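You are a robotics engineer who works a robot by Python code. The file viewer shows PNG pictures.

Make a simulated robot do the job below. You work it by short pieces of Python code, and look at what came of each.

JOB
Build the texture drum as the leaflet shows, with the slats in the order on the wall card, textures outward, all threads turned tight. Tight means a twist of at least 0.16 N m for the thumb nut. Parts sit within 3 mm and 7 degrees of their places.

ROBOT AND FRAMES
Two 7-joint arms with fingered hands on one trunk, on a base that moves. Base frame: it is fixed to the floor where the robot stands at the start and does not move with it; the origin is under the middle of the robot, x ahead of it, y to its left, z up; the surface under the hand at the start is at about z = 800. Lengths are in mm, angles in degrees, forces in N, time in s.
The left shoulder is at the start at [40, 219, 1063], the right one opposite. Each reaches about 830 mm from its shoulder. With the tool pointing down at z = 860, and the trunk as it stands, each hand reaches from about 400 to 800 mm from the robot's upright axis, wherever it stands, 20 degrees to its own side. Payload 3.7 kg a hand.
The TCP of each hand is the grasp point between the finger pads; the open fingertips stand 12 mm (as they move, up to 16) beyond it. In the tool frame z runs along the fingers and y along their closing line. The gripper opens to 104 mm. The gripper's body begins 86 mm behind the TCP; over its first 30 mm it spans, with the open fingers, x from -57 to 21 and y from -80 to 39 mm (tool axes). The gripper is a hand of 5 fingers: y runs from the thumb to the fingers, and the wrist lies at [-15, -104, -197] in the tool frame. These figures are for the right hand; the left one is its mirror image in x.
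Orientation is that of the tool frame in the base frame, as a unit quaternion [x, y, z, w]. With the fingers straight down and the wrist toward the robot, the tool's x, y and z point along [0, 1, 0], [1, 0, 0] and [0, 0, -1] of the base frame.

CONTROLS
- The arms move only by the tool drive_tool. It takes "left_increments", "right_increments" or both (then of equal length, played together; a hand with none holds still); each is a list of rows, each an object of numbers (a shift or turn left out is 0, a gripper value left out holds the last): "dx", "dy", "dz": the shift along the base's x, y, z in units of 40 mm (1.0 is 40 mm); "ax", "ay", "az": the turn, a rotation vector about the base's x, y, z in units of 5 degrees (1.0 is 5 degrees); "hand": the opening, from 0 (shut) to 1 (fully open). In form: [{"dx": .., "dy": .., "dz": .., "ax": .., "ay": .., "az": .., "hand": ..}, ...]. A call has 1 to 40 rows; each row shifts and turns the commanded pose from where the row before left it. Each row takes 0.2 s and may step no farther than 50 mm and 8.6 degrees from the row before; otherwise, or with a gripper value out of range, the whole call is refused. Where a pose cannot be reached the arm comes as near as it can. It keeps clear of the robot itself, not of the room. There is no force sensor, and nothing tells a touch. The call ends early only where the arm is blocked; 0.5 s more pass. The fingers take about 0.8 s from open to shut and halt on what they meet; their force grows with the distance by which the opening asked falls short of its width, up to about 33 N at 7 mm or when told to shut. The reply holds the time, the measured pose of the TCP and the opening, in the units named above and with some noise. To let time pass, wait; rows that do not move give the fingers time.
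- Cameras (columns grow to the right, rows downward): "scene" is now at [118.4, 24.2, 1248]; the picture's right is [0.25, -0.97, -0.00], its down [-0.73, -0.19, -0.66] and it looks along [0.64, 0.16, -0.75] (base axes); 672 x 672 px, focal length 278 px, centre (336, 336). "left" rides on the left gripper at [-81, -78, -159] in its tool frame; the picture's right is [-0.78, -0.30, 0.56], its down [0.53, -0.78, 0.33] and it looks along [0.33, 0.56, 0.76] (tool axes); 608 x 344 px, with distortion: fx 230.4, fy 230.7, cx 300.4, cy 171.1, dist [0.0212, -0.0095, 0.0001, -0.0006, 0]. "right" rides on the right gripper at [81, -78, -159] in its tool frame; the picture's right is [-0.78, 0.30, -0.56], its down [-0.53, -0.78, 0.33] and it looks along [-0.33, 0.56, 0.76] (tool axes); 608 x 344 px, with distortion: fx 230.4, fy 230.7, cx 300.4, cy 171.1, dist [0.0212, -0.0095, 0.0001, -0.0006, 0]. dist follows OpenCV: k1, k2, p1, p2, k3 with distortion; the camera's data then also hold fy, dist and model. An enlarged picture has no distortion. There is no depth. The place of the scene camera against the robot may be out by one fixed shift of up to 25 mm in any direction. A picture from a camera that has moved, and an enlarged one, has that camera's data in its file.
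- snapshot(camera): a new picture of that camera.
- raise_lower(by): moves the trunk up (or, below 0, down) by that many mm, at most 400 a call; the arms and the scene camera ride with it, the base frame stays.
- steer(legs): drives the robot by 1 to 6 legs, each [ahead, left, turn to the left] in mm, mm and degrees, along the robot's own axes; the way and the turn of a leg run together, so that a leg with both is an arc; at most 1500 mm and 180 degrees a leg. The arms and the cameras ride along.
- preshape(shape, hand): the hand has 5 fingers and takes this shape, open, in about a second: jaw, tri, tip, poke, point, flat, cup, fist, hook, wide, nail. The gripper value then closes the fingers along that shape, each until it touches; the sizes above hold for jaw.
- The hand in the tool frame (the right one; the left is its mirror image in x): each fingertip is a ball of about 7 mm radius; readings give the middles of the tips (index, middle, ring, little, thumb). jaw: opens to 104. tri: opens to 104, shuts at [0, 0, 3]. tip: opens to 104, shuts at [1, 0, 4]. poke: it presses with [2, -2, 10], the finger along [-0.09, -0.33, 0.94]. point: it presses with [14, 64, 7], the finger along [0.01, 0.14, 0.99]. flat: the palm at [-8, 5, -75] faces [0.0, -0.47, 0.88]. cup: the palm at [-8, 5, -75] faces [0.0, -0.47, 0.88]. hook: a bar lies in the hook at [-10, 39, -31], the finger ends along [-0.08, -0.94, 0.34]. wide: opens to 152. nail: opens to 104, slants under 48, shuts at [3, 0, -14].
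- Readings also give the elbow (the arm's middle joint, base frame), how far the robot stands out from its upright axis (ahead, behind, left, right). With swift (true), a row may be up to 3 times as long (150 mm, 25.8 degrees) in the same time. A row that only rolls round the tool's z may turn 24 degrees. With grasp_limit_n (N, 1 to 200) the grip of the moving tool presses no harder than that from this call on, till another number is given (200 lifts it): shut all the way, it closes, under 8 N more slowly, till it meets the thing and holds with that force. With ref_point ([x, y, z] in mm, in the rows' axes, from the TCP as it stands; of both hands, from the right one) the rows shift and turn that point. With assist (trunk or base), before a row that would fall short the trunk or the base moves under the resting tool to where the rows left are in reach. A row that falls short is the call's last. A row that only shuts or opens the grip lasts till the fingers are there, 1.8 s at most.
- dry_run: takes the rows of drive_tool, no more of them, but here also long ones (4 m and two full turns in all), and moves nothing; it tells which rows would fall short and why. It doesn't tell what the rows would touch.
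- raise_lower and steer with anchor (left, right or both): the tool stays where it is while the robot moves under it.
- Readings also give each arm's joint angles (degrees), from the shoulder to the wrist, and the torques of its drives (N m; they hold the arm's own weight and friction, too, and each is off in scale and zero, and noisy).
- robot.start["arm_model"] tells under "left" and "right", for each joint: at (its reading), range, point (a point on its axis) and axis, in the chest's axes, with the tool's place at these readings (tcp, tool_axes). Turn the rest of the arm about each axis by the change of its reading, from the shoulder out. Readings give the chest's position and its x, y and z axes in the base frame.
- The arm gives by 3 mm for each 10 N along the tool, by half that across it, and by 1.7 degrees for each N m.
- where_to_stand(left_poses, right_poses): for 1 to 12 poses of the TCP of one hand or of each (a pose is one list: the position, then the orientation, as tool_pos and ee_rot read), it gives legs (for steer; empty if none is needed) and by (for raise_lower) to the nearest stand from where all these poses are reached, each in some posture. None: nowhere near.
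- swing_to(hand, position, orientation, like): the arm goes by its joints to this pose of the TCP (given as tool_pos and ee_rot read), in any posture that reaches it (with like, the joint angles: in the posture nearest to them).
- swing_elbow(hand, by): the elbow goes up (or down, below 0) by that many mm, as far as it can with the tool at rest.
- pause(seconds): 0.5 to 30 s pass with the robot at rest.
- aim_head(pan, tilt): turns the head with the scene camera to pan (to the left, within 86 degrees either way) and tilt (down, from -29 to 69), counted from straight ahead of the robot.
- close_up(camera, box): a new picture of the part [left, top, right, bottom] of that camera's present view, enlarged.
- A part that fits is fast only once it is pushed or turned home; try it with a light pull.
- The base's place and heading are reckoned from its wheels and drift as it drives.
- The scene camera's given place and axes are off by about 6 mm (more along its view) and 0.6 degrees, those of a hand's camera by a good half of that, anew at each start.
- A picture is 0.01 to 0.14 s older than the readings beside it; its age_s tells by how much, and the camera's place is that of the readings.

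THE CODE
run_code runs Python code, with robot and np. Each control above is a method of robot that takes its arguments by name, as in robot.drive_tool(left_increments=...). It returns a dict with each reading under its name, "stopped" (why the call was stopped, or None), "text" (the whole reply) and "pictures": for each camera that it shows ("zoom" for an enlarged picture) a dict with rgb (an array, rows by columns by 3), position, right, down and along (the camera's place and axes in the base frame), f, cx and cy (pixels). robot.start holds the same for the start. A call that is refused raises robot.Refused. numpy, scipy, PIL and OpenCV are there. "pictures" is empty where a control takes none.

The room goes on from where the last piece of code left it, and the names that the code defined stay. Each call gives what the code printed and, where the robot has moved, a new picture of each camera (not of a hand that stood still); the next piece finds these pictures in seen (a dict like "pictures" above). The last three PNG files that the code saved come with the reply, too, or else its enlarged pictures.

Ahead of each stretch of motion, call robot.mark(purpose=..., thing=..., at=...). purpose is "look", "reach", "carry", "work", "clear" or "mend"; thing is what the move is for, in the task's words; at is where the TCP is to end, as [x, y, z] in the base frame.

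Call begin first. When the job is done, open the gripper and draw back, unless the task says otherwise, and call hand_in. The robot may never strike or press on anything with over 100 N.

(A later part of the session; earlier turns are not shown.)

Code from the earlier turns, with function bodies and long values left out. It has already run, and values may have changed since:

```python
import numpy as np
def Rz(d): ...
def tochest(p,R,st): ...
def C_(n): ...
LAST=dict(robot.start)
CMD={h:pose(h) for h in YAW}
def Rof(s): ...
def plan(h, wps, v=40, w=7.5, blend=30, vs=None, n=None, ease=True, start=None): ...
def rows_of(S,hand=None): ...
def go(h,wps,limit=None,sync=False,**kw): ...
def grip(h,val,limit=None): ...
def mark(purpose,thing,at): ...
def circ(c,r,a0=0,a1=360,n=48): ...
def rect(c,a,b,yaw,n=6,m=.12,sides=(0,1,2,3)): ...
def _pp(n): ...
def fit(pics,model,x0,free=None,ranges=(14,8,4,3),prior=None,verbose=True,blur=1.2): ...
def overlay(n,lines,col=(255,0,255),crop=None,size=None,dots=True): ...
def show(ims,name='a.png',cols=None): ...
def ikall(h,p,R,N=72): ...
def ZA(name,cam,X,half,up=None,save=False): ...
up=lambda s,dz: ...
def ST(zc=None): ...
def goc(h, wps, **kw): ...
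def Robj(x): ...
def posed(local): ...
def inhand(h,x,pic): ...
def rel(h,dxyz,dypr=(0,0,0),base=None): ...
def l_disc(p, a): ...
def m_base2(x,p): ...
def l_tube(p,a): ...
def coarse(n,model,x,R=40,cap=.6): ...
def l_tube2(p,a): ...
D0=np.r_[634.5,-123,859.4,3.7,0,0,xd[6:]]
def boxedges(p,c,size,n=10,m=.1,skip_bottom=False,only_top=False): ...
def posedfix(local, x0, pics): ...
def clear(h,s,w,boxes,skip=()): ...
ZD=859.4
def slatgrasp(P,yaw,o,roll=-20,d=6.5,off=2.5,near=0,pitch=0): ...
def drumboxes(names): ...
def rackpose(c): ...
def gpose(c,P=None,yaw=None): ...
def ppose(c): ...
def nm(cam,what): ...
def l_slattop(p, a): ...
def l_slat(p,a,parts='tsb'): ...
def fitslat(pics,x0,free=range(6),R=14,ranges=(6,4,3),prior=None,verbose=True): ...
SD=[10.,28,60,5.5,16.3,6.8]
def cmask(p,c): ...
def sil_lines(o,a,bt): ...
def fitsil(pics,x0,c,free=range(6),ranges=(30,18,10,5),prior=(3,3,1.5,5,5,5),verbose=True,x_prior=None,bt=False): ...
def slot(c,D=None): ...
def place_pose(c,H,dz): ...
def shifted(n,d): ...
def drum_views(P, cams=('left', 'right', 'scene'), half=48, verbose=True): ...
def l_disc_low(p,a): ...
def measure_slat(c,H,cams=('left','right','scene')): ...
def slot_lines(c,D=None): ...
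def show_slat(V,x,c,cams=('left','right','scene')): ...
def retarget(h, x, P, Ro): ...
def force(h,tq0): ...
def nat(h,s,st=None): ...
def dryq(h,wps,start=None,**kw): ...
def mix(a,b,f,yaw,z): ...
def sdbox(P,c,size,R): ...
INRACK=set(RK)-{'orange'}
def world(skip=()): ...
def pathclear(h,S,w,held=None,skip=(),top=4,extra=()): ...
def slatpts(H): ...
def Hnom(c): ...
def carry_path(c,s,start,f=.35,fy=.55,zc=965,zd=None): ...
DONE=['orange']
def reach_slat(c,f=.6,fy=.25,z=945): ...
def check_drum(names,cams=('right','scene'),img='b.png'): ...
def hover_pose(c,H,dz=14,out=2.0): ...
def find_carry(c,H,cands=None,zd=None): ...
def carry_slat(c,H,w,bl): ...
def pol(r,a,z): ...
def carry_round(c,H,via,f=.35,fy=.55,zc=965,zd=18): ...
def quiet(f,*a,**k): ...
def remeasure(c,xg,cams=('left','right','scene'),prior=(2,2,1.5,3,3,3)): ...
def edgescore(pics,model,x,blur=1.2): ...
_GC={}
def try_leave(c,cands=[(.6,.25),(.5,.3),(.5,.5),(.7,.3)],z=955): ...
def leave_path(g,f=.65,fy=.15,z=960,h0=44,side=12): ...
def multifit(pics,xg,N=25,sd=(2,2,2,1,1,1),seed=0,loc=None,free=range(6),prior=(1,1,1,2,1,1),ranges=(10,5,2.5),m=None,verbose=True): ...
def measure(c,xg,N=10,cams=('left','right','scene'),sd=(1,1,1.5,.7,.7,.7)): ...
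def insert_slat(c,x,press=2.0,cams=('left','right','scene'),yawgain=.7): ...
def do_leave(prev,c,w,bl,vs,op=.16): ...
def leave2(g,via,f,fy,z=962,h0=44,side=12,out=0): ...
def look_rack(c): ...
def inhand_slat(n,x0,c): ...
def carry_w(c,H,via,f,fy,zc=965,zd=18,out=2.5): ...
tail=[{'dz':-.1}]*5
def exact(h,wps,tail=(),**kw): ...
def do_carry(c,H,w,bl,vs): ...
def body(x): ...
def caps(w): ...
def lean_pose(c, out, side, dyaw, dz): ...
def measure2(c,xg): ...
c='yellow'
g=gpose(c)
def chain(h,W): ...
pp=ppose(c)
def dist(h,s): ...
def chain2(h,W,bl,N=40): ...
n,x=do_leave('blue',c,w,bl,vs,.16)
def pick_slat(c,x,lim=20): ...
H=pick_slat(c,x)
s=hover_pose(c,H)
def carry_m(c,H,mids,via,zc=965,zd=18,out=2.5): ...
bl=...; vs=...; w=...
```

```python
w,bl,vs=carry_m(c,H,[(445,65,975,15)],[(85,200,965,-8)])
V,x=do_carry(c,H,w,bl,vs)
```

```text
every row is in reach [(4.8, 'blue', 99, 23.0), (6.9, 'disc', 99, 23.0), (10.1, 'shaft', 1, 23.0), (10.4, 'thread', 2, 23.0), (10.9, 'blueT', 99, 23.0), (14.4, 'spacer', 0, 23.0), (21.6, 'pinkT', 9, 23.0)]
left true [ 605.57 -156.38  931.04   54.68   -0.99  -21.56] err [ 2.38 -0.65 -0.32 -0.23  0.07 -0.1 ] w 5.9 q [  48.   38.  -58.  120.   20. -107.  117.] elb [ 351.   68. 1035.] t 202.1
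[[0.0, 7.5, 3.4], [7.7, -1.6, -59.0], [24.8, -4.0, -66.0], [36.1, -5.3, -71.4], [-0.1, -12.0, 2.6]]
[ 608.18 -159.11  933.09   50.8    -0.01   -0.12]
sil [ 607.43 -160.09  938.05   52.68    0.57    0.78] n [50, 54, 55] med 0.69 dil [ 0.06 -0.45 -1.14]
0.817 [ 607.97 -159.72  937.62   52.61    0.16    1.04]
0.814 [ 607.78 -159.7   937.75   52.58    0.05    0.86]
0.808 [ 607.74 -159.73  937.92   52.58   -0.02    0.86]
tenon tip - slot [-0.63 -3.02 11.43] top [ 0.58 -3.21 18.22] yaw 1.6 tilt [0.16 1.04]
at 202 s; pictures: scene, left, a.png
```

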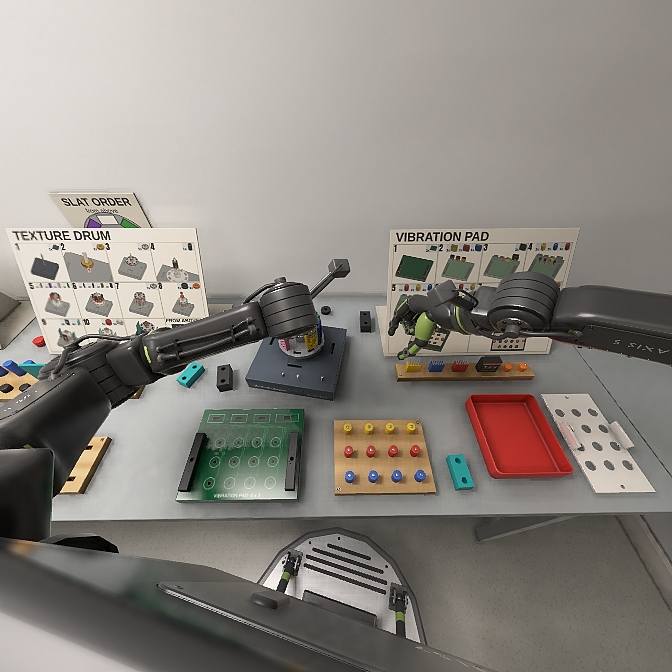

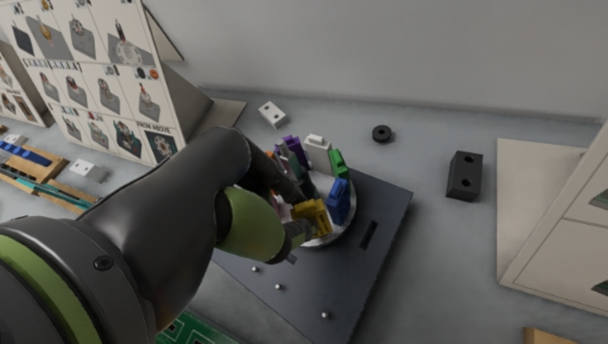

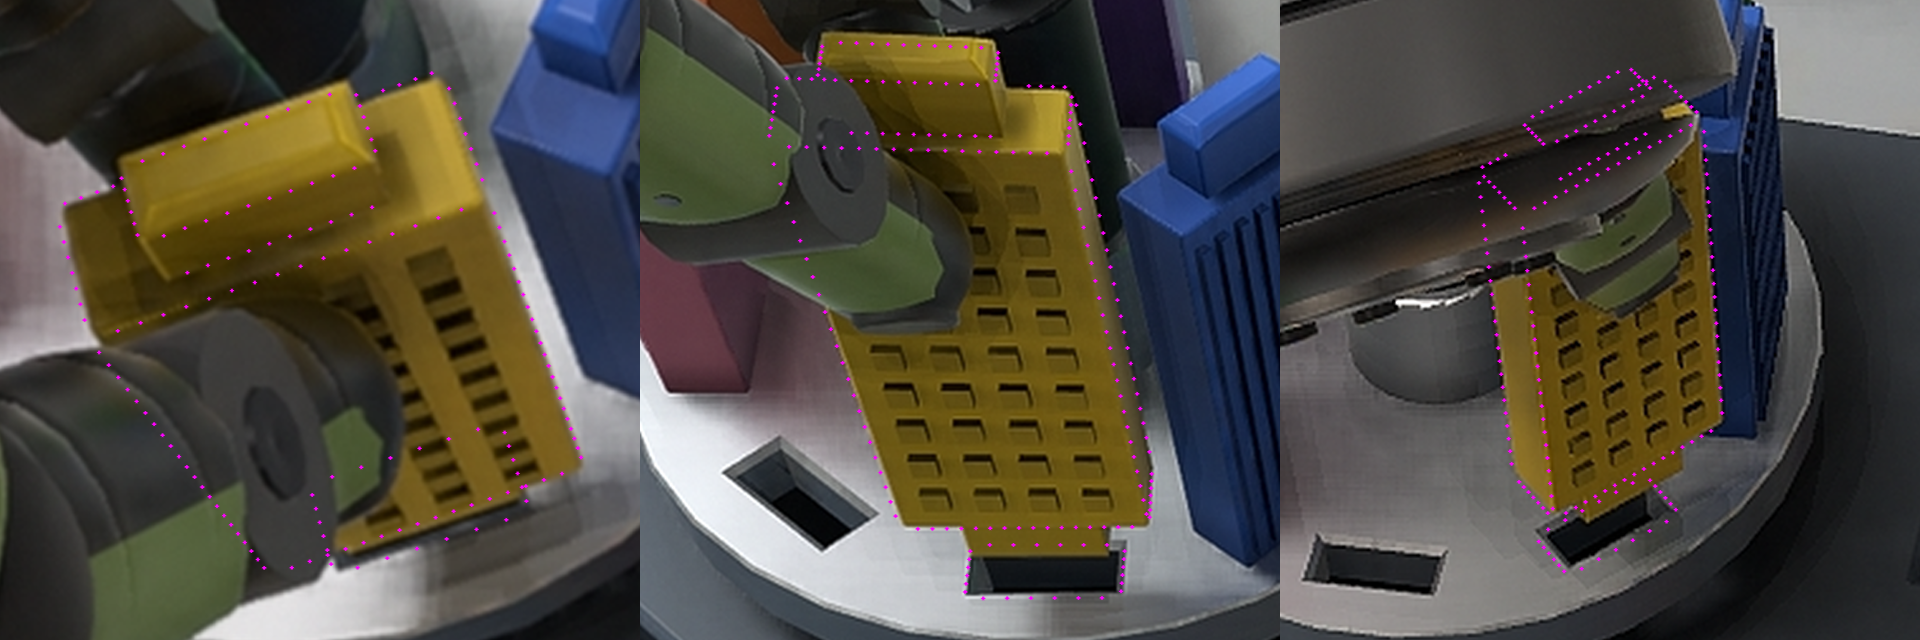

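```python
def occluded(Pts,cam,boxes,grow=1.0):
    o=np.zeros(len(Pts),bool)
    for cen,sz,rot in boxes:
        R=Rz(rot) if np.isscalar(rot) else rot;h=np.array(sz,float)/2+grow
        a=(Pts-np.array(cen,float))@R;d=(cam-np.array(cen,float))@R-a;d[np.abs(d)<1e-9]=1e-9
        t1=(-h-a)/d;t2=(h-a)/d;tn=np.minimum(t1,t2).max(1);tf=np.maximum(t1,t2).min(1)
        o|=(tf>np.maximum(tn,0))&(tn<1)
    return o
def vismodel(model,x0,pics,boxes,grow=1.0):
    K={}
    for n in pics:
        p=_pp(n);segs=[]
        for i,L in enumerate(model(np.array(x0,float),p)):
            v=~occluded(L,p['position'],boxes,grow);idx=np.flatnonzero(v)
            for run in np.split(idx,np.flatnonzero(np.diff(idx)>1)+1):
                if len(run)>=3:segs.append((i,run))
        K[id(p['rgb'])]=segs
    def m(x,p):
        L=model(x,p);return [L[i][r] for i,r in K[id(p['rgb'])]]
    return m
def l_disc2(p,a):
    L=[circ([0,0,0],a[0],n=140)]
    for k in range(8):L+=rect(Rz(45*k)@[a[1],0,0],a[2],a[3],45*k,n=9)
    return L
m_disc2=posed(l_disc2)
def drum_views(P,cams=('left','right','scene'),half=48,verbose=True,held=None):
    V={};DYs=[];B=list(drumboxes(DONE).values())+[([*D0[:2],871],[25,25,20],0),([*D0[:2],889],[21,21,58],45)]
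    if held is not None:B.append((held[:3]+Robj(held)@[0,0,-33],[10,28,66],Robj(held)))
    for cam in cams:
        nd=nm(cam,'disc');ZA(nd,cam,D0[:3],70);m=vismodel(m_disc2,D0,[nd],B,1.5);out=[];_GC.clear()
        for sh in([(0,0),(2.5,0),(-2.5,0),(0,2.5),(0,-2.5)] if cam=='left' else [(0,0),(0,-1.5)]):
            d0=D0.copy();d0[:2]+=sh
            d=fit([nd],m,d0,free=[0,1,2,3],ranges=(14,8,4,2.5),prior=[1,1,.6,.3]+[1]*10,verbose=False);out.append((edgescore([nd],m,d),d))
        sc,d=max(out,key=lambda a:a[0])
        n=nm(cam,'slat');ZA(n,cam,P,half)
        V[cam]=shifted(n,d[:3]-D0[:3]);V[cam+'_d']=shifted(nd,d[:3]-D0[:3]);V[cam+'_m']=[L-(d[:3]-D0[:3]) for L in m(d,_pp(nd))]
        if cam!='left':DYs.append(d[3])
        if verbose:print(cam,'disc',d[:3]-D0[:3],round(d[3],2),'score',round(sc,2))
    V['yaw']=np.mean(DYs);return V
V=drum_views(x[:3]-[0,0,35],held=x);D0[3]=V['yaw'];P,y=slot(c)
show([overlay(V[k+'_d'],V[k+'_m'],crop=40,size=640) for k in('left','right','scene')],'b.png')
for cams in(('right','scene'),('left','right','scene')):
    xa=multifit([V[k] for k in cams],x,N=12,sd=(.7,.7,1.2,1,.5,.5))
    print('tenon tip - slot',xa[:3]+Robj(xa)@[0,0,-66.8]-[P[0],P[1],ZD],'top',xa[:3]-P,'yaw',round((xa[3]-y+180)%360-180,1))
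show_slat(V,xa,c)
```

```text
left disc [ 0.11 -1.3  -0.91] 5.0 score 0.7
right disc [-0.56  0.07  0.17] 5.8 score 1.18
scene disc [-1.61 -0.67  1.24] 6.11 score 1.05
0.798 [ 607.68 -159.72  937.72   52.38    0.07    0.61]
0.797 [ 607.71 -159.63  937.7    52.49   -0.01    0.59]
0.793 [ 607.63 -159.75  937.77   52.35    0.08    0.57]
tenon tip - slot [-0.38 -3.16 11.53] top [ 0.33 -3.24 18.32] yaw 1.4
0.834 [ 607.99 -159.32  937.82   52.36   -0.46    1.08]
0.833 [ 608.01 -159.3   937.77   52.38   -0.39    1.04]
0.833 [ 608.03 -159.26  937.71   52.36   -0.39    1.02]
tenon tip - slot [-0.62 -3.38 11.63] top [ 0.64 -2.85 18.42] yaw 1.4
at 202 s; pictures: b.png, a.png
```

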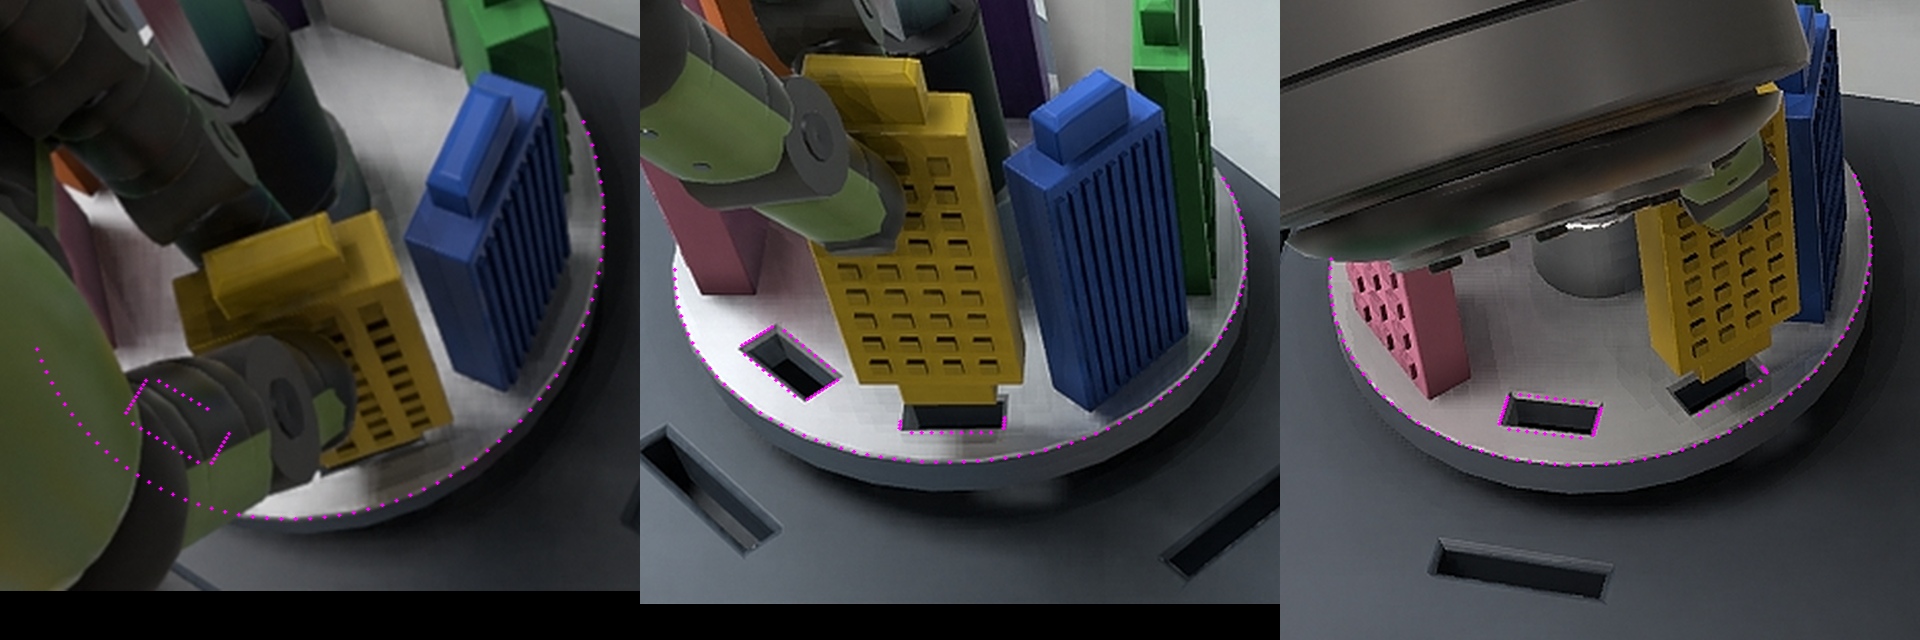

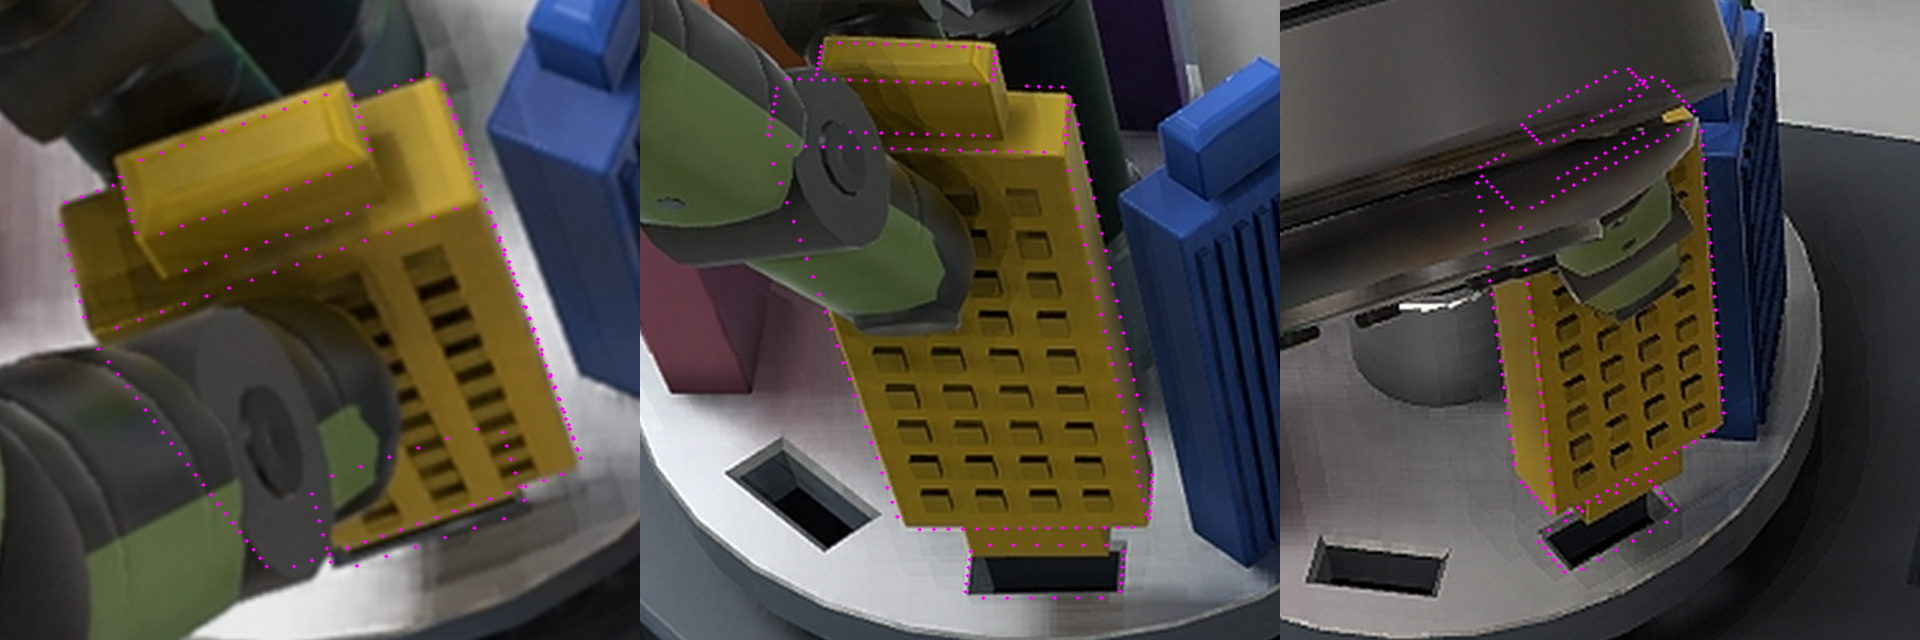

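```python
def measure(c,xg,N=10,cams=('left','right','scene'),sd=(1,1,1.5,.7,.7,.7)):
    V=drum_views(np.array(xg[:3])-[0,0,35],cams,verbose=False,held=xg);pics=[V[k] for k in cams]
    xg=fitsil(pics,xg,c,bt=True,prior=(2,2,2.5,3,3,3))
    xa=multifit(pics,xg,N=N,sd=sd);show_slat(V,xa,c,cams);P,y=slot(c)
    print('tenon tip - slot',xa[:3]+Robj(xa)@[0,0,-66.8]-[P[0],P[1],ZD],'top',xa[:3]-P,'yaw',round((xa[3]-y+180)%360-180,1),'tilt',xa[4:6],'disc',V['yaw']);return V,xa
V,x=insert_slat(c,xa,cams=('right','scene'))
```

```text
left true [ 604.63 -154.39  913.11   53.73   -0.28  -22.16] err [ 1.89 -1.64  2.74 -0.19 -0.22 -0.08] w 5.9 q [  46.   40.  -60.  119.   17. -103.  118.] elb [ 342.   73. 1031.] t 203.5
F [-2.12 -0.25  5.73] [[0.0, 7.5, 3.4], [7.7, -1.6, -59.0], [24.8, -4.0, -66.0], [36.1, -5.3, -71.4], [-0.6, -12.3, 2.4]]
sil [ 607.15 -156.17  920.33  410.2    -0.05   -0.1 ] n [52, 50] med 0.53 dil [-1.12 -1.08]
0.741 [ 607.21 -156.39  920.37  412.02    0.33   -0.33]
0.741 [ 607.31 -156.3   920.67  412.12    0.12   -0.1 ]
0.74 [ 607.24 -156.35  920.3   412.08    0.28   -0.3 ]
tenon tip - slot [ 0.25  0.47 -5.83] top [-0.14  0.08  0.97] yaw 1.1 tilt [ 0.33 -0.33] disc 5.6974634977990455
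at 204 s; pictures: scene, left, a.png
```

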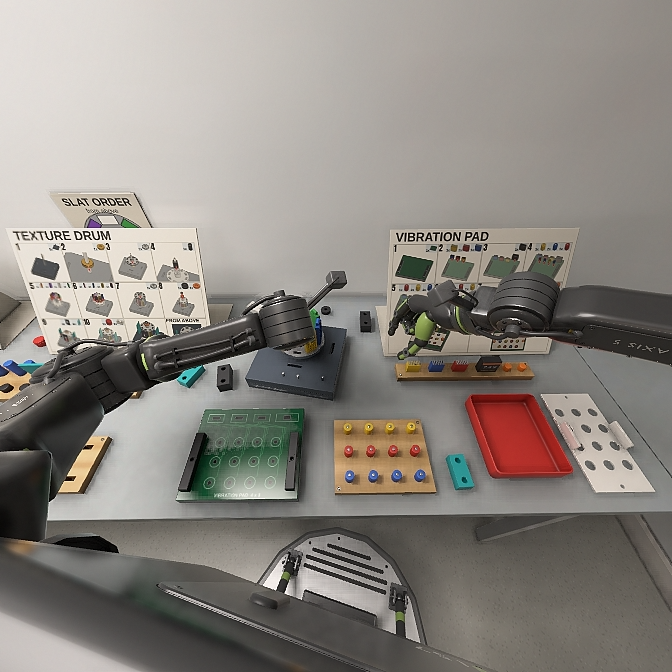

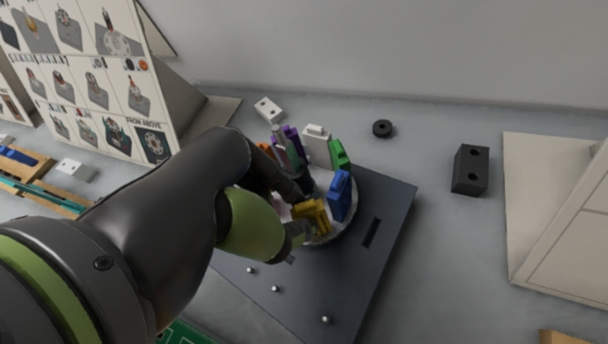

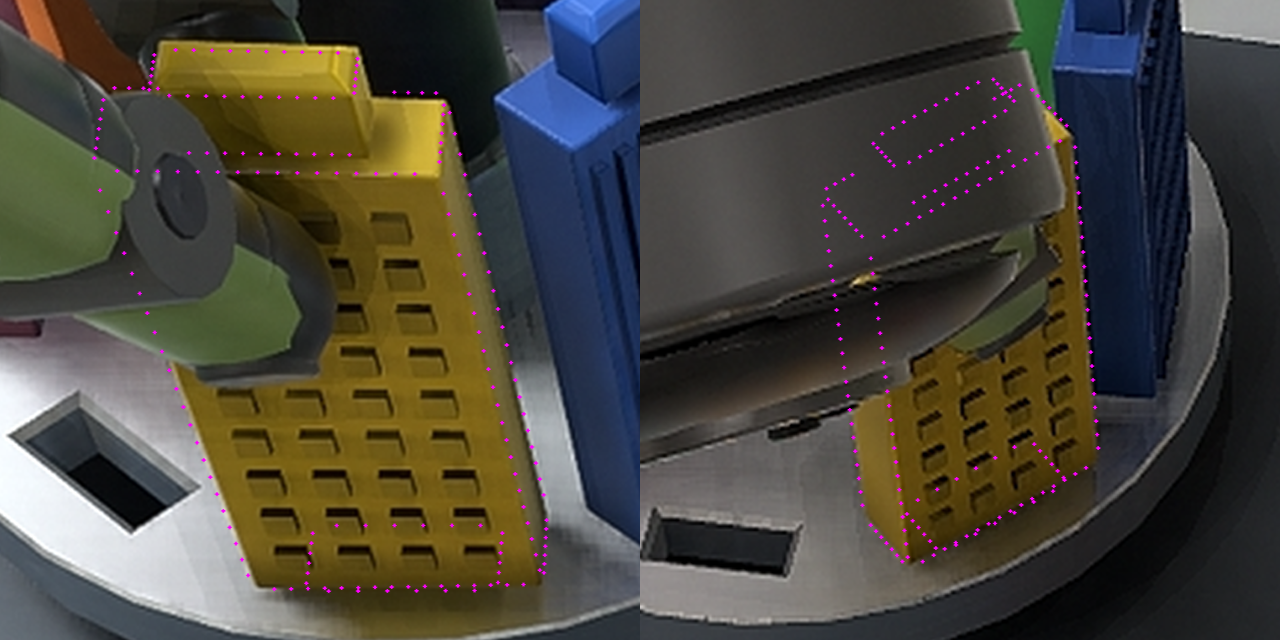

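```python
DONE.append('yellow')
c='red';g=gpose(c);print(g,ppose(c))
def leave3(g,mids,h0=36,side=4,out=2):
    cur=CMD['left'];l=Rz(cur[3])@[0,1,0];o=np.r_[cur[:2]-D0[:2],0];o/=np.linalg.norm(o)
    a=cur+np.r_[l*side+o*out+[0,0,h0],0,0,0];a[4:]=g[4:]
    M=[np.r_[m,g[4:]] for m in mids]
    w=[a]+M+[up(g,55),up(g,22)];bl=[15]+[60]*len(M)+[25];vs=[16]+[42]*len(M)+[42,18]
    ok,t,S=exact('left',w,[{'dz':-.2}]*3,blend=bl,vs=vs,w=8)
    print(mids,len(S),round(min(dist('left',s_) for s_ in S)),t,pathclear('left',S[1:],18,skip=('table',),top=6))
    return w,bl,vs,ok
for mids in([(445,70,955,15)],[(540,-60,958,25),(420,110,955,12)],[(540,-60,958,10),(420,110,955,0)]):leave3(g,mids)
```

```text
[274.55 294.09 868.75  15.4    0.   -22.  ] [ 591.68 -123.13  916.15    5.96    0.    -22.  ]
[(445, 70, 955, 15)] 20 262 every row is in reach [(3.1, 'yellow', 0, 0.0), (4.7, 'yellowT', 0, 0.3), (7.7, 'r_redT', 3, 18.0), (7.9, 'spacer', 0, 0.0), (9.2, 'shaft', 1, 0.0), (10.7, 'thread', 2, 0.0)]
[(540, -60, 958, 25), (420, 110, 955, 12)] 21 276 every row is in reach [(3.0, 'yellow', 0, 0.0), (4.7, 'yellowT', 0, 0.3), (7.7, 'r_redT', 3, 19.0), (7.7, 'spacer', 0, 0.0), (9.1, 'shaft', 1, 0.0), (10.6, 'thread', 2, 0.0)]
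[(540, -60, 958, 10), (420, 110, 955, 0)] 23 291 every row is in reach [(3.0, 'yellow', 0, 0.0), (4.7, 'yellowT', 0, 0.3), (7.6, 'spacer', 0, 0.0), (7.7, 'r_redT', 3, 21.0), (9.1, 'shaft', 1, 0.0), (10.6, 'thread', 2, 0.0)]
at 204 s; pictures: scene
```

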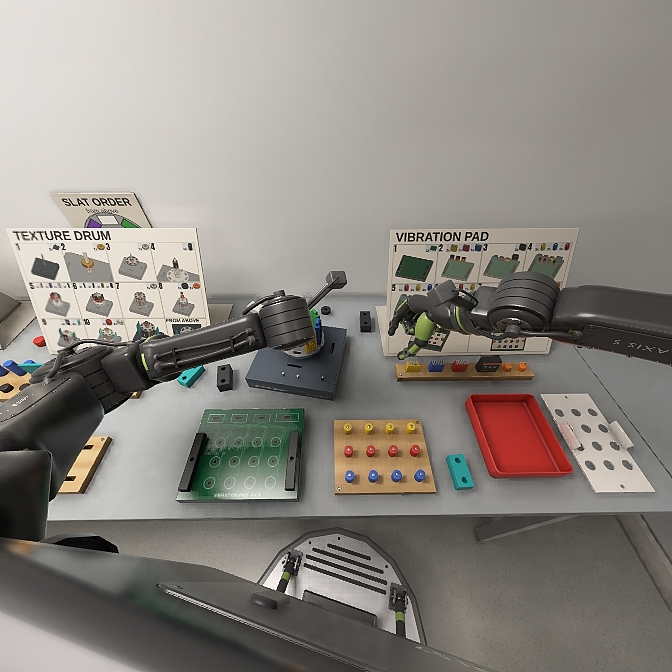

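```python
w,bl,vs,ok=leave3(g,[(445,70,955,15)])
n,x=do_leave('yellow',c,w,bl,vs,.16)
```

```text
[(445, 70, 955, 15)] 20 262 every row is in reach [(3.1, 'yellow', 0, 0.0), (4.7, 'yellowT', 0, 0.3), (7.7, 'r_redT', 3, 18.0), (7.9, 'spacer', 0, 0.0), (9.2, 'shaft', 1, 0.0), (10.7, 'thread', 2, 0.0)]
left true [ 604.74 -153.87  910.43   53.68   -0.37  -22.  ] err [ 2.   -1.13  0.05 -0.24 -0.32  0.07] w 18.0 q [  46.   40.  -60.  119.   17. -102.  118.] elb [ 344.   73. 1032.] t 204.8
[[-1.1, 15.1, 4.0], [9.1, -3.9, -51.2], [25.0, -6.7, -58.7], [35.7, -8.1, -64.6], [-0.2, -16.5, 1.9]]
left true [274.4  294.5  889.47  15.11   0.03 -22.04] err [-0.15  0.42 -1.27 -0.29  0.03 -0.04] w 26.2 q [ 20. 114. -99.  82.  39.  50.  79.] elb [ 109.  178. 1301.] t 209.3
fit [275.03 288.78 872.42  15.35   0.     0.    10.    28.    60.     5.5   16.3    6.8 ] n 126 med 0.34 in 0.97
0.96 vs map [-0.17 -1.01  0.42]
right disc [-0.17 -2.18 -0.41] 5.7 score 1.2
scene disc [-1.55 -0.69  1.35] 6.01 score 1.12
orange top off [-0.5  -0.03  0.28] yaw 0.9
purple top off [-0.34  0.17 -0.27] yaw 0.7
white top off [-0.8   0.34  0.64] yaw 2.1
green top off [ 0.67  1.32 -0.07] yaw 1.2
pink top off [-0.09  0.24  0.76] yaw 0.9
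blue top off [-0.11 -0.27  1.32] yaw 3.8
yellow top off [-0.22 -0.02  0.64] yaw 0.3
at 209 s; pictures: scene, left, a.png, b.png
```

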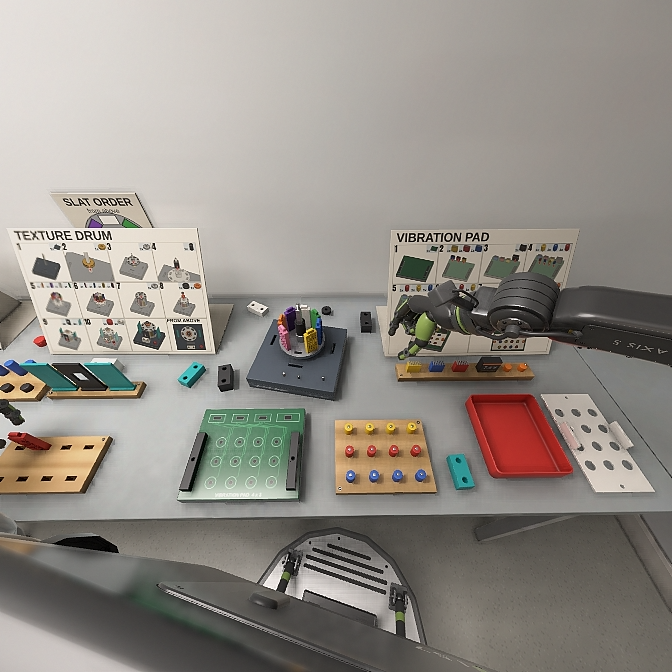

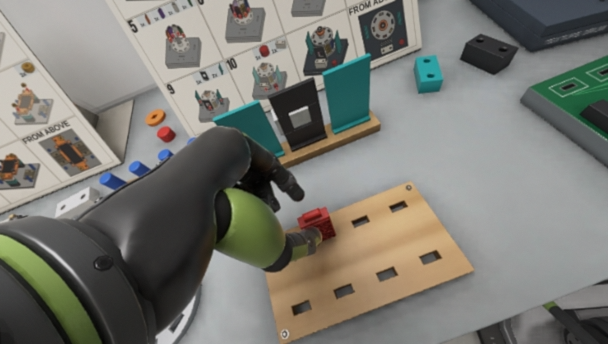

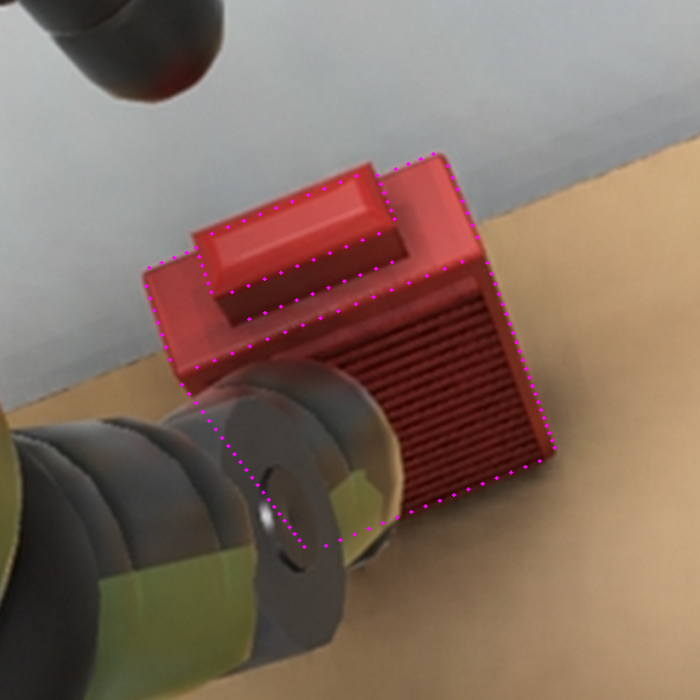

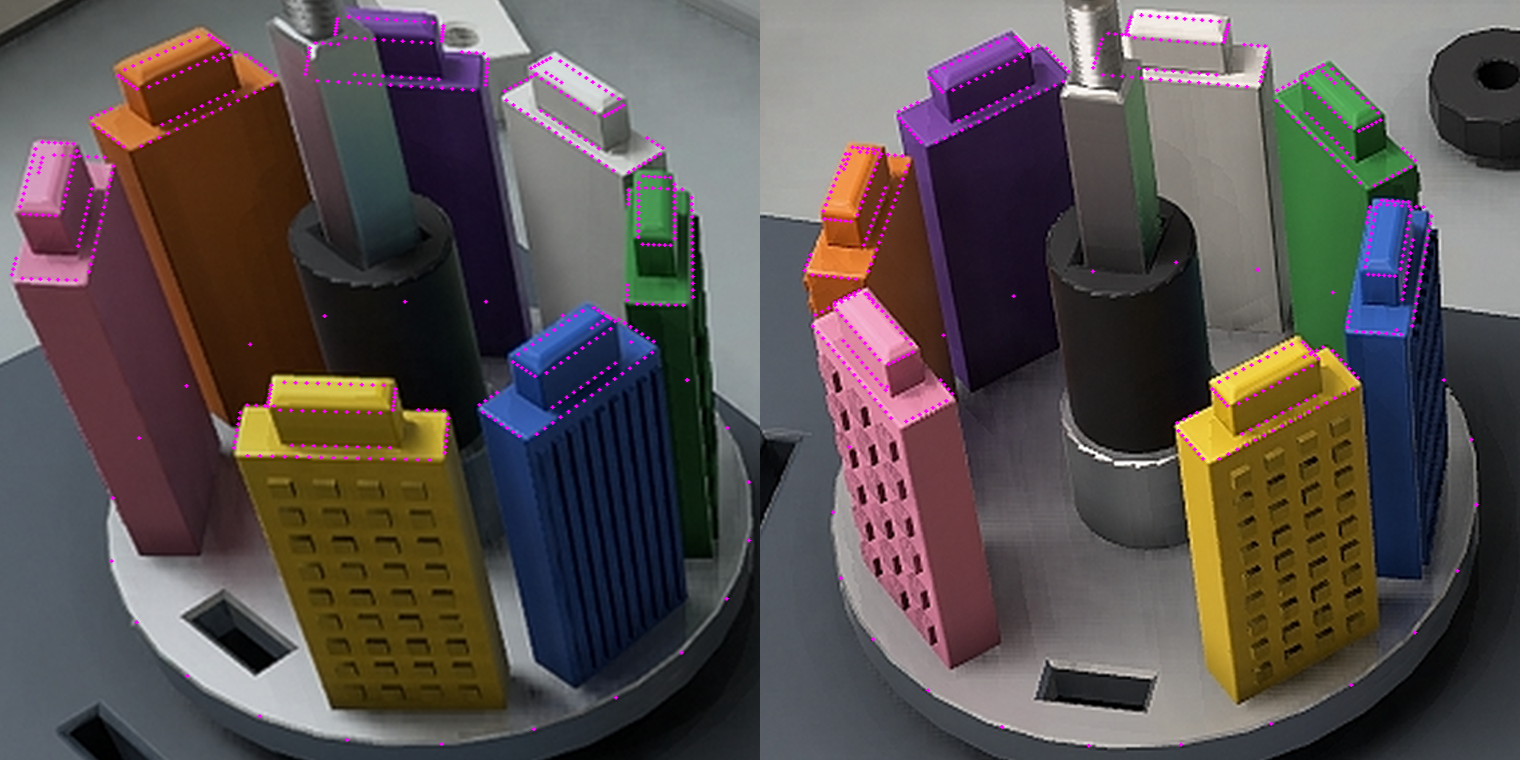

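```python
H=pick_slat(c,x);s=hover_pose(c,H);print(s)
for mid in([(430,80,970,10)],[(430,80,970,-15)],[(440,80,970,25)]):
  for via in([(95,170,962,0)],[(95,170,962,14)]):
    w,bl,vs=carry_m(c,H,mid,via,out=6);ok,t,S=exact('left',w,tail,blend=bl,vs=vs,w=8)
    print(mid,via,ok,len(S),round(min(dist('left',s_) for s_ in S)),t[27:110],pathclear('left',S,8,slatpts(H),skip=('table',),top=3))
```

```text
left true [275.17 292.77 869.97  17.4   -0.15 -22.24] err [ 0.8   0.14 -0.47 -0.24 -0.11 -0.29] w 26.2 q [  21.  112. -101.   82.   42.   48.   78.] elb [ 110.  186. 1291.] t 210.2
   miss [ 0.95 -0.28  0.8   0.05 -0.15 -0.24]
left true [274.96 292.41 869.67  17.42  -0.22 -22.25] err [ 0.59 -0.22 -0.77 -0.21 -0.18 -0.29] w 6.6 q [  21.  112. -101.   82.   42.   47.   78.] elb [ 110.  186. 1291.] t 211.7
[[-2.1, 6.6, 4.3], [9.1, -3.7, -50.9], [24.9, -7.0, -58.7], [36.1, -8.1, -65.3], [1.8, -12.3, 2.1]]
0.996 [274.54 288.54 872.92   8.46  -0.34  -1.12]
0.883 [272.33 287.77 872.87   8.55   0.41  -3.27]
0.876 [271.92 287.72 872.79   8.68   0.2   -3.17]
inhand [-4.53 -1.56 -1.65] nominal [-5.22 -0.5  -1.4 ]
[ 590.16 -123.74  930.17   14.83   -1.18  -21.59]
[(430, 80, 970, 10)] [(95, 170, 962, 0)] True 23 273  [(6.9, 'disc', 99, 22.0), (7.3, 'pink', 99, 22.0), (7.3, 'yellow', 99, 22.0)]
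[(430, 80, 970, 10)] [(95, 170, 962, 14)] True 24 256  [(6.9, 'disc', 99, 23.0), (7.3, 'pink', 99, 23.0), (7.3, 'yellow', 99, 23.0)]
[(430, 80, 970, -15)] [(95, 170, 962, 0)] True 23 282  [(6.9, 'disc', 99, 22.0), (7.3, 'pink', 99, 22.0), (7.3, 'yellow', 99, 22.0)]
[(430, 80, 970, -15)] [(95, 170, 962, 14)] True 24 263  [(6.9, 'disc', 99, 23.0), (7.3, 'pink', 99, 23.0), (7.3, 'yellow', 99, 23.0)]
[(440, 80, 970, 25)] [(95, 170, 962, 0)] True 23 265  [(6.9, 'disc', 99, 22.0), (7.3, 'pink', 99, 22.0), (7.3, 'yellow', 99, 22.0)]
[(440, 80, 970, 25)] [(95, 170, 962, 14)] True 24 253  [(6.9, 'disc', 99, 23.0), (7.3, 'pink', 99, 23.0), (7.3, 'yellow', 99, 23.0)]
at 212 s; pictures: scene, left, b.png
```

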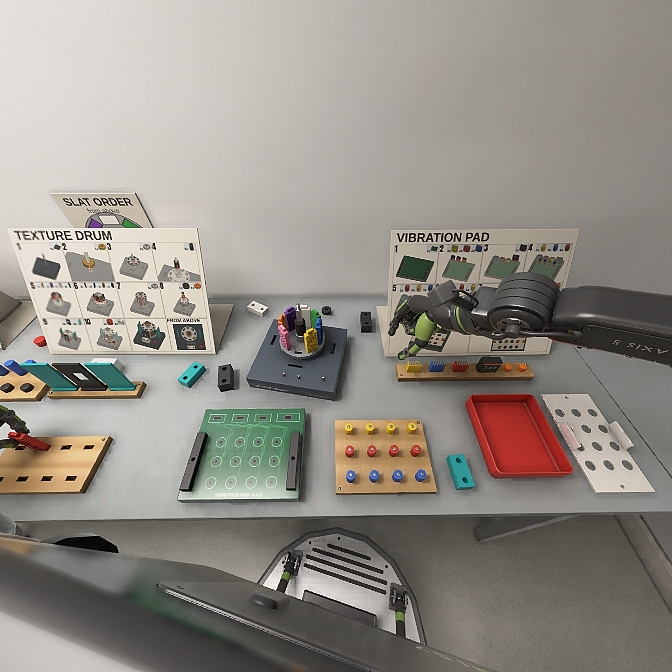

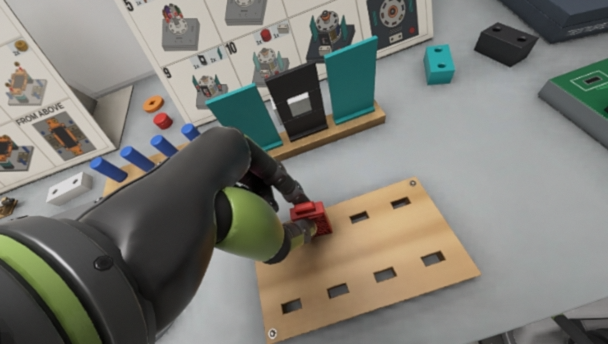

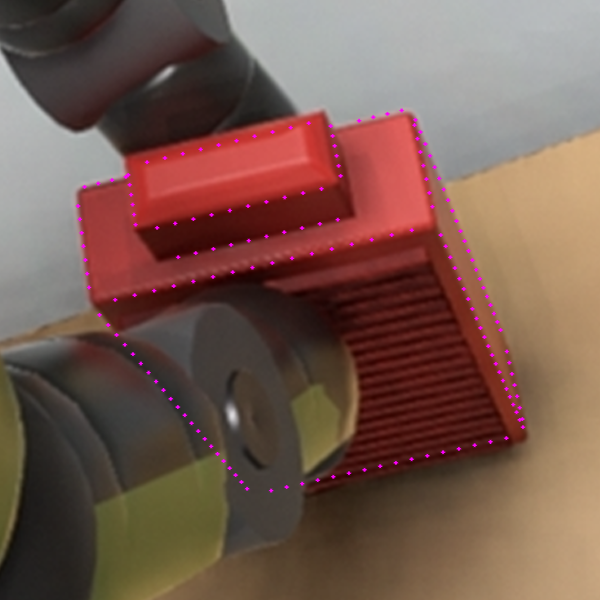

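```python
mark('reach','red slat',CMD['left'])
grip('left',0,limit=9)
n=nm('left','grip');ZA(n,'left',x[:3]-[0,0,15],45);x0=x.copy();x0[2]+=.5
x2=inhand_slat(n,x0,c);H=inhand('left',x2,n);print(H[0],hover_pose(c,H))
show([overlay(n,posed(l_slat)(x2,C_(n)),crop=60,size=600)],'b.png')
```

```text
left true [275.34 292.58 869.82  17.38  -0.12 -22.21] err [ 0.97 -0.06 -0.62 -0.25 -0.08 -0.25] w 6.0 q [  21.  112. -101.   82.   42.   48.   78.] elb [ 110.  186. 1291.] t 213.1
[[-1.8, 9.1, 3.6], [8.5, -2.3, -59.3], [24.3, -4.2, -65.6], [37.1, -6.2, -71.0], [-1.4, -13.3, 2.5]]
0.93 [275.58 288.36 872.92  18.2    0.22   0.2 ]
0.892 [276.34 288.54 872.89  15.31   0.19   0.56]
0.881 [273.38 287.54 872.87  14.56   1.27  -2.43]
[-4.96 -1.04 -1.32] [ 590.31 -123.45  930.28    5.04    0.01  -22.48]
at 213 s; pictures: scene, b.png
```

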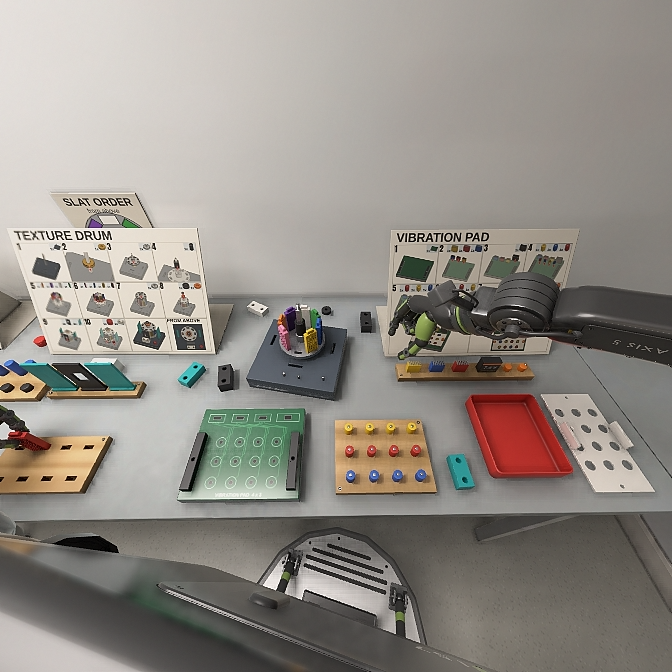

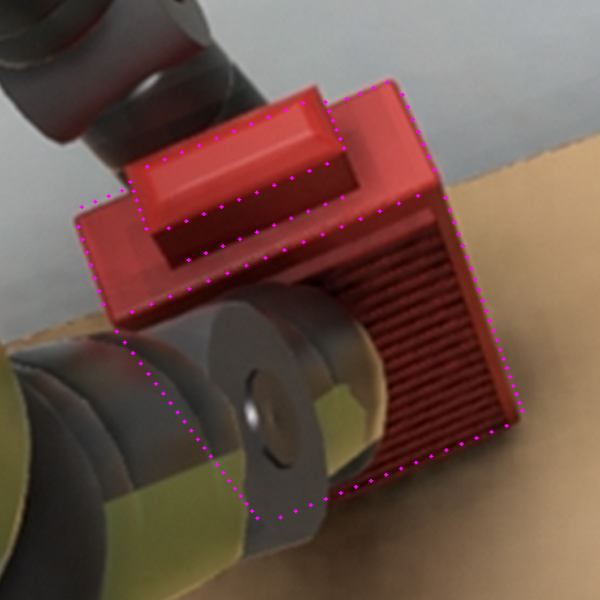

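```python
w,bl,vs=carry_m(c,H,[(430,80,970,8)],[(95,172,962,0)],out=7)
V,x=do_carry(c,H,w,bl,vs)
```

```text
every row is in reach [(6.9, 'disc', 99, 22.0), (8.0, 'pink', 99, 22.0), (8.0, 'yellow', 99, 22.0), (10.1, 'shaft', 2, 22.0), (10.5, 'thread', 2, 22.0), (12.1, 'pinkT', 0, 22.0), (14.0, 'yellowT', 99, 22.0)]
left true [ 586.81 -125.16  931.56    4.76   -0.2   -22.8 ] err [ 1.47 -1.2   1.28 -0.28 -0.2  -0.32] w 5.4 q [-59. 125.  31. 119.  35. -26. 112.] elb [ 320.  137. 1286.] t 218.0
[[-1.8, 9.1, 3.6], [8.5, -2.3, -59.3], [24.3, -4.2, -65.6], [37.1, -6.2, -71.0], [-1.4, -13.3, 2.5]]
[ 586.12 -129.29  934.71    5.57   -0.34    0.18]
sil [ 586.8  -128.1   936.45    6.39    1.94    3.95] n [48, 54, 47] med 0.71 dil [-0.14  1.76  0.28]
0.89 [ 586.74 -128.    936.08    6.71    1.87    4.43]
0.875 [ 586.85 -127.99  935.93    6.42    1.87    4.55]
0.869 [ 586.6  -128.01  936.43    6.6     1.89    3.87]
tenon tip - slot [-10.04   1.57  10.12] top [-4.88 -0.61 16.68] yaw 0.9 tilt [1.87 4.43] disc 5.842409547112175
at 218 s; pictures: scene, left, a.png
```

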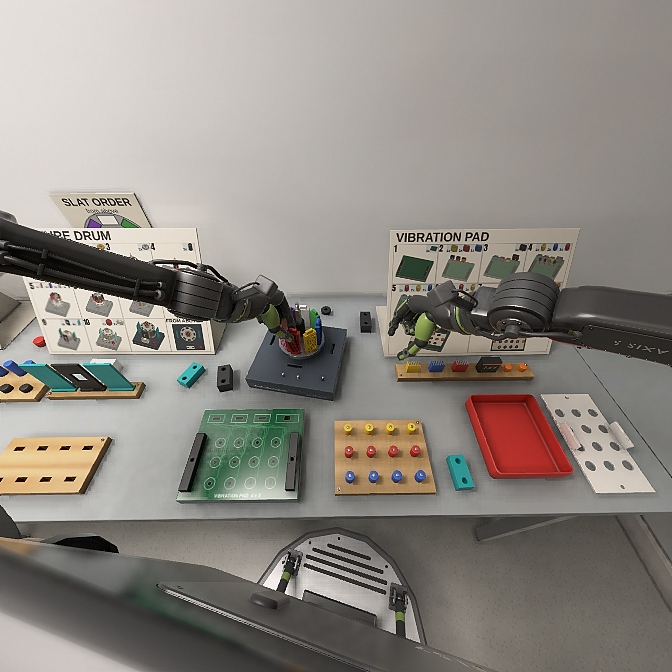

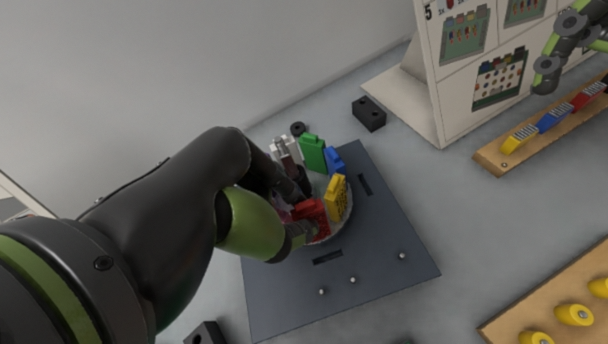

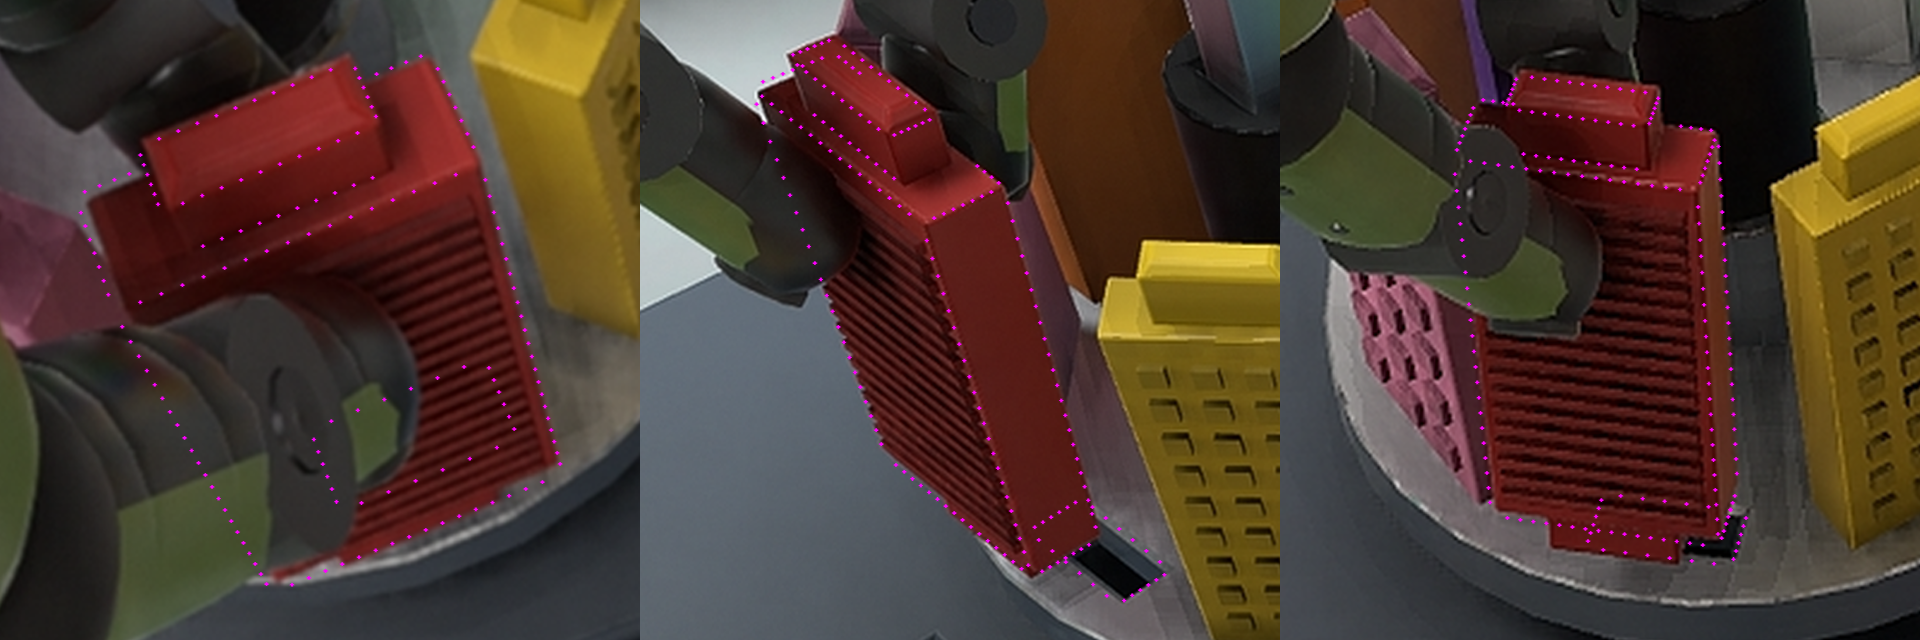

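```python
P,y=slot(c);s=retarget('left',x,P+[0,0,-.5],Rz(y));print(s,CMD['left'])
w=[up(s,12.5),up(s,10.5)];ok,t,S=exact('left',w,[{'dz':-.1}]*3,v=6,w=4,blend=2);print(t)
if ok:
    mark('work',c+' slat',s);go('left',w,v=6,w=4,blend=2);print(LAST['left_fingertips'])
    V,x=measure(c,np.r_[P+[0,0,10],y,0,0,SD],N=14)
```

```text
[ 590.74 -123.53  912.88    4.27    4.25  -24.73] [ 585.34 -123.96  930.28    5.04    0.01  -22.48]
every row is in reach
left true [ 593.4  -124.18  924.25    3.89    4.23  -24.67] err [ 2.66 -0.64  0.87 -0.38 -0.02  0.07] w 5.4 q [-65. 121.  35. 119.  22. -26. 118.] elb [ 316.  147. 1263.] t 218.7
[[-1.8, 9.1, 3.6], [8.5, -2.3, -59.3], [24.3, -4.2, -65.6], [37.1, -6.2, -71.0], [-1.4, -13.3, 2.5]]
sil [ 591.31 -127.63  930.01  366.21    0.58   -0.83] n [57, 43, 45] med 0.63 dil [-0.86  1.69  0.46]
0.917 [ 591.44 -127.42  929.91  365.39    0.47   -0.18]
0.913 [ 591.5  -127.43  929.79  365.44    0.49   -0.08]
0.913 [ 591.47 -127.42  929.82  365.47    0.49   -0.13]
tenon tip - slot [0.02 0.53 3.72] top [-0.18 -0.02 10.51] yaw -0.5 tilt [ 0.47 -0.18] disc 5.852169041978431
at 219 s; pictures: scene, left, a.png
```

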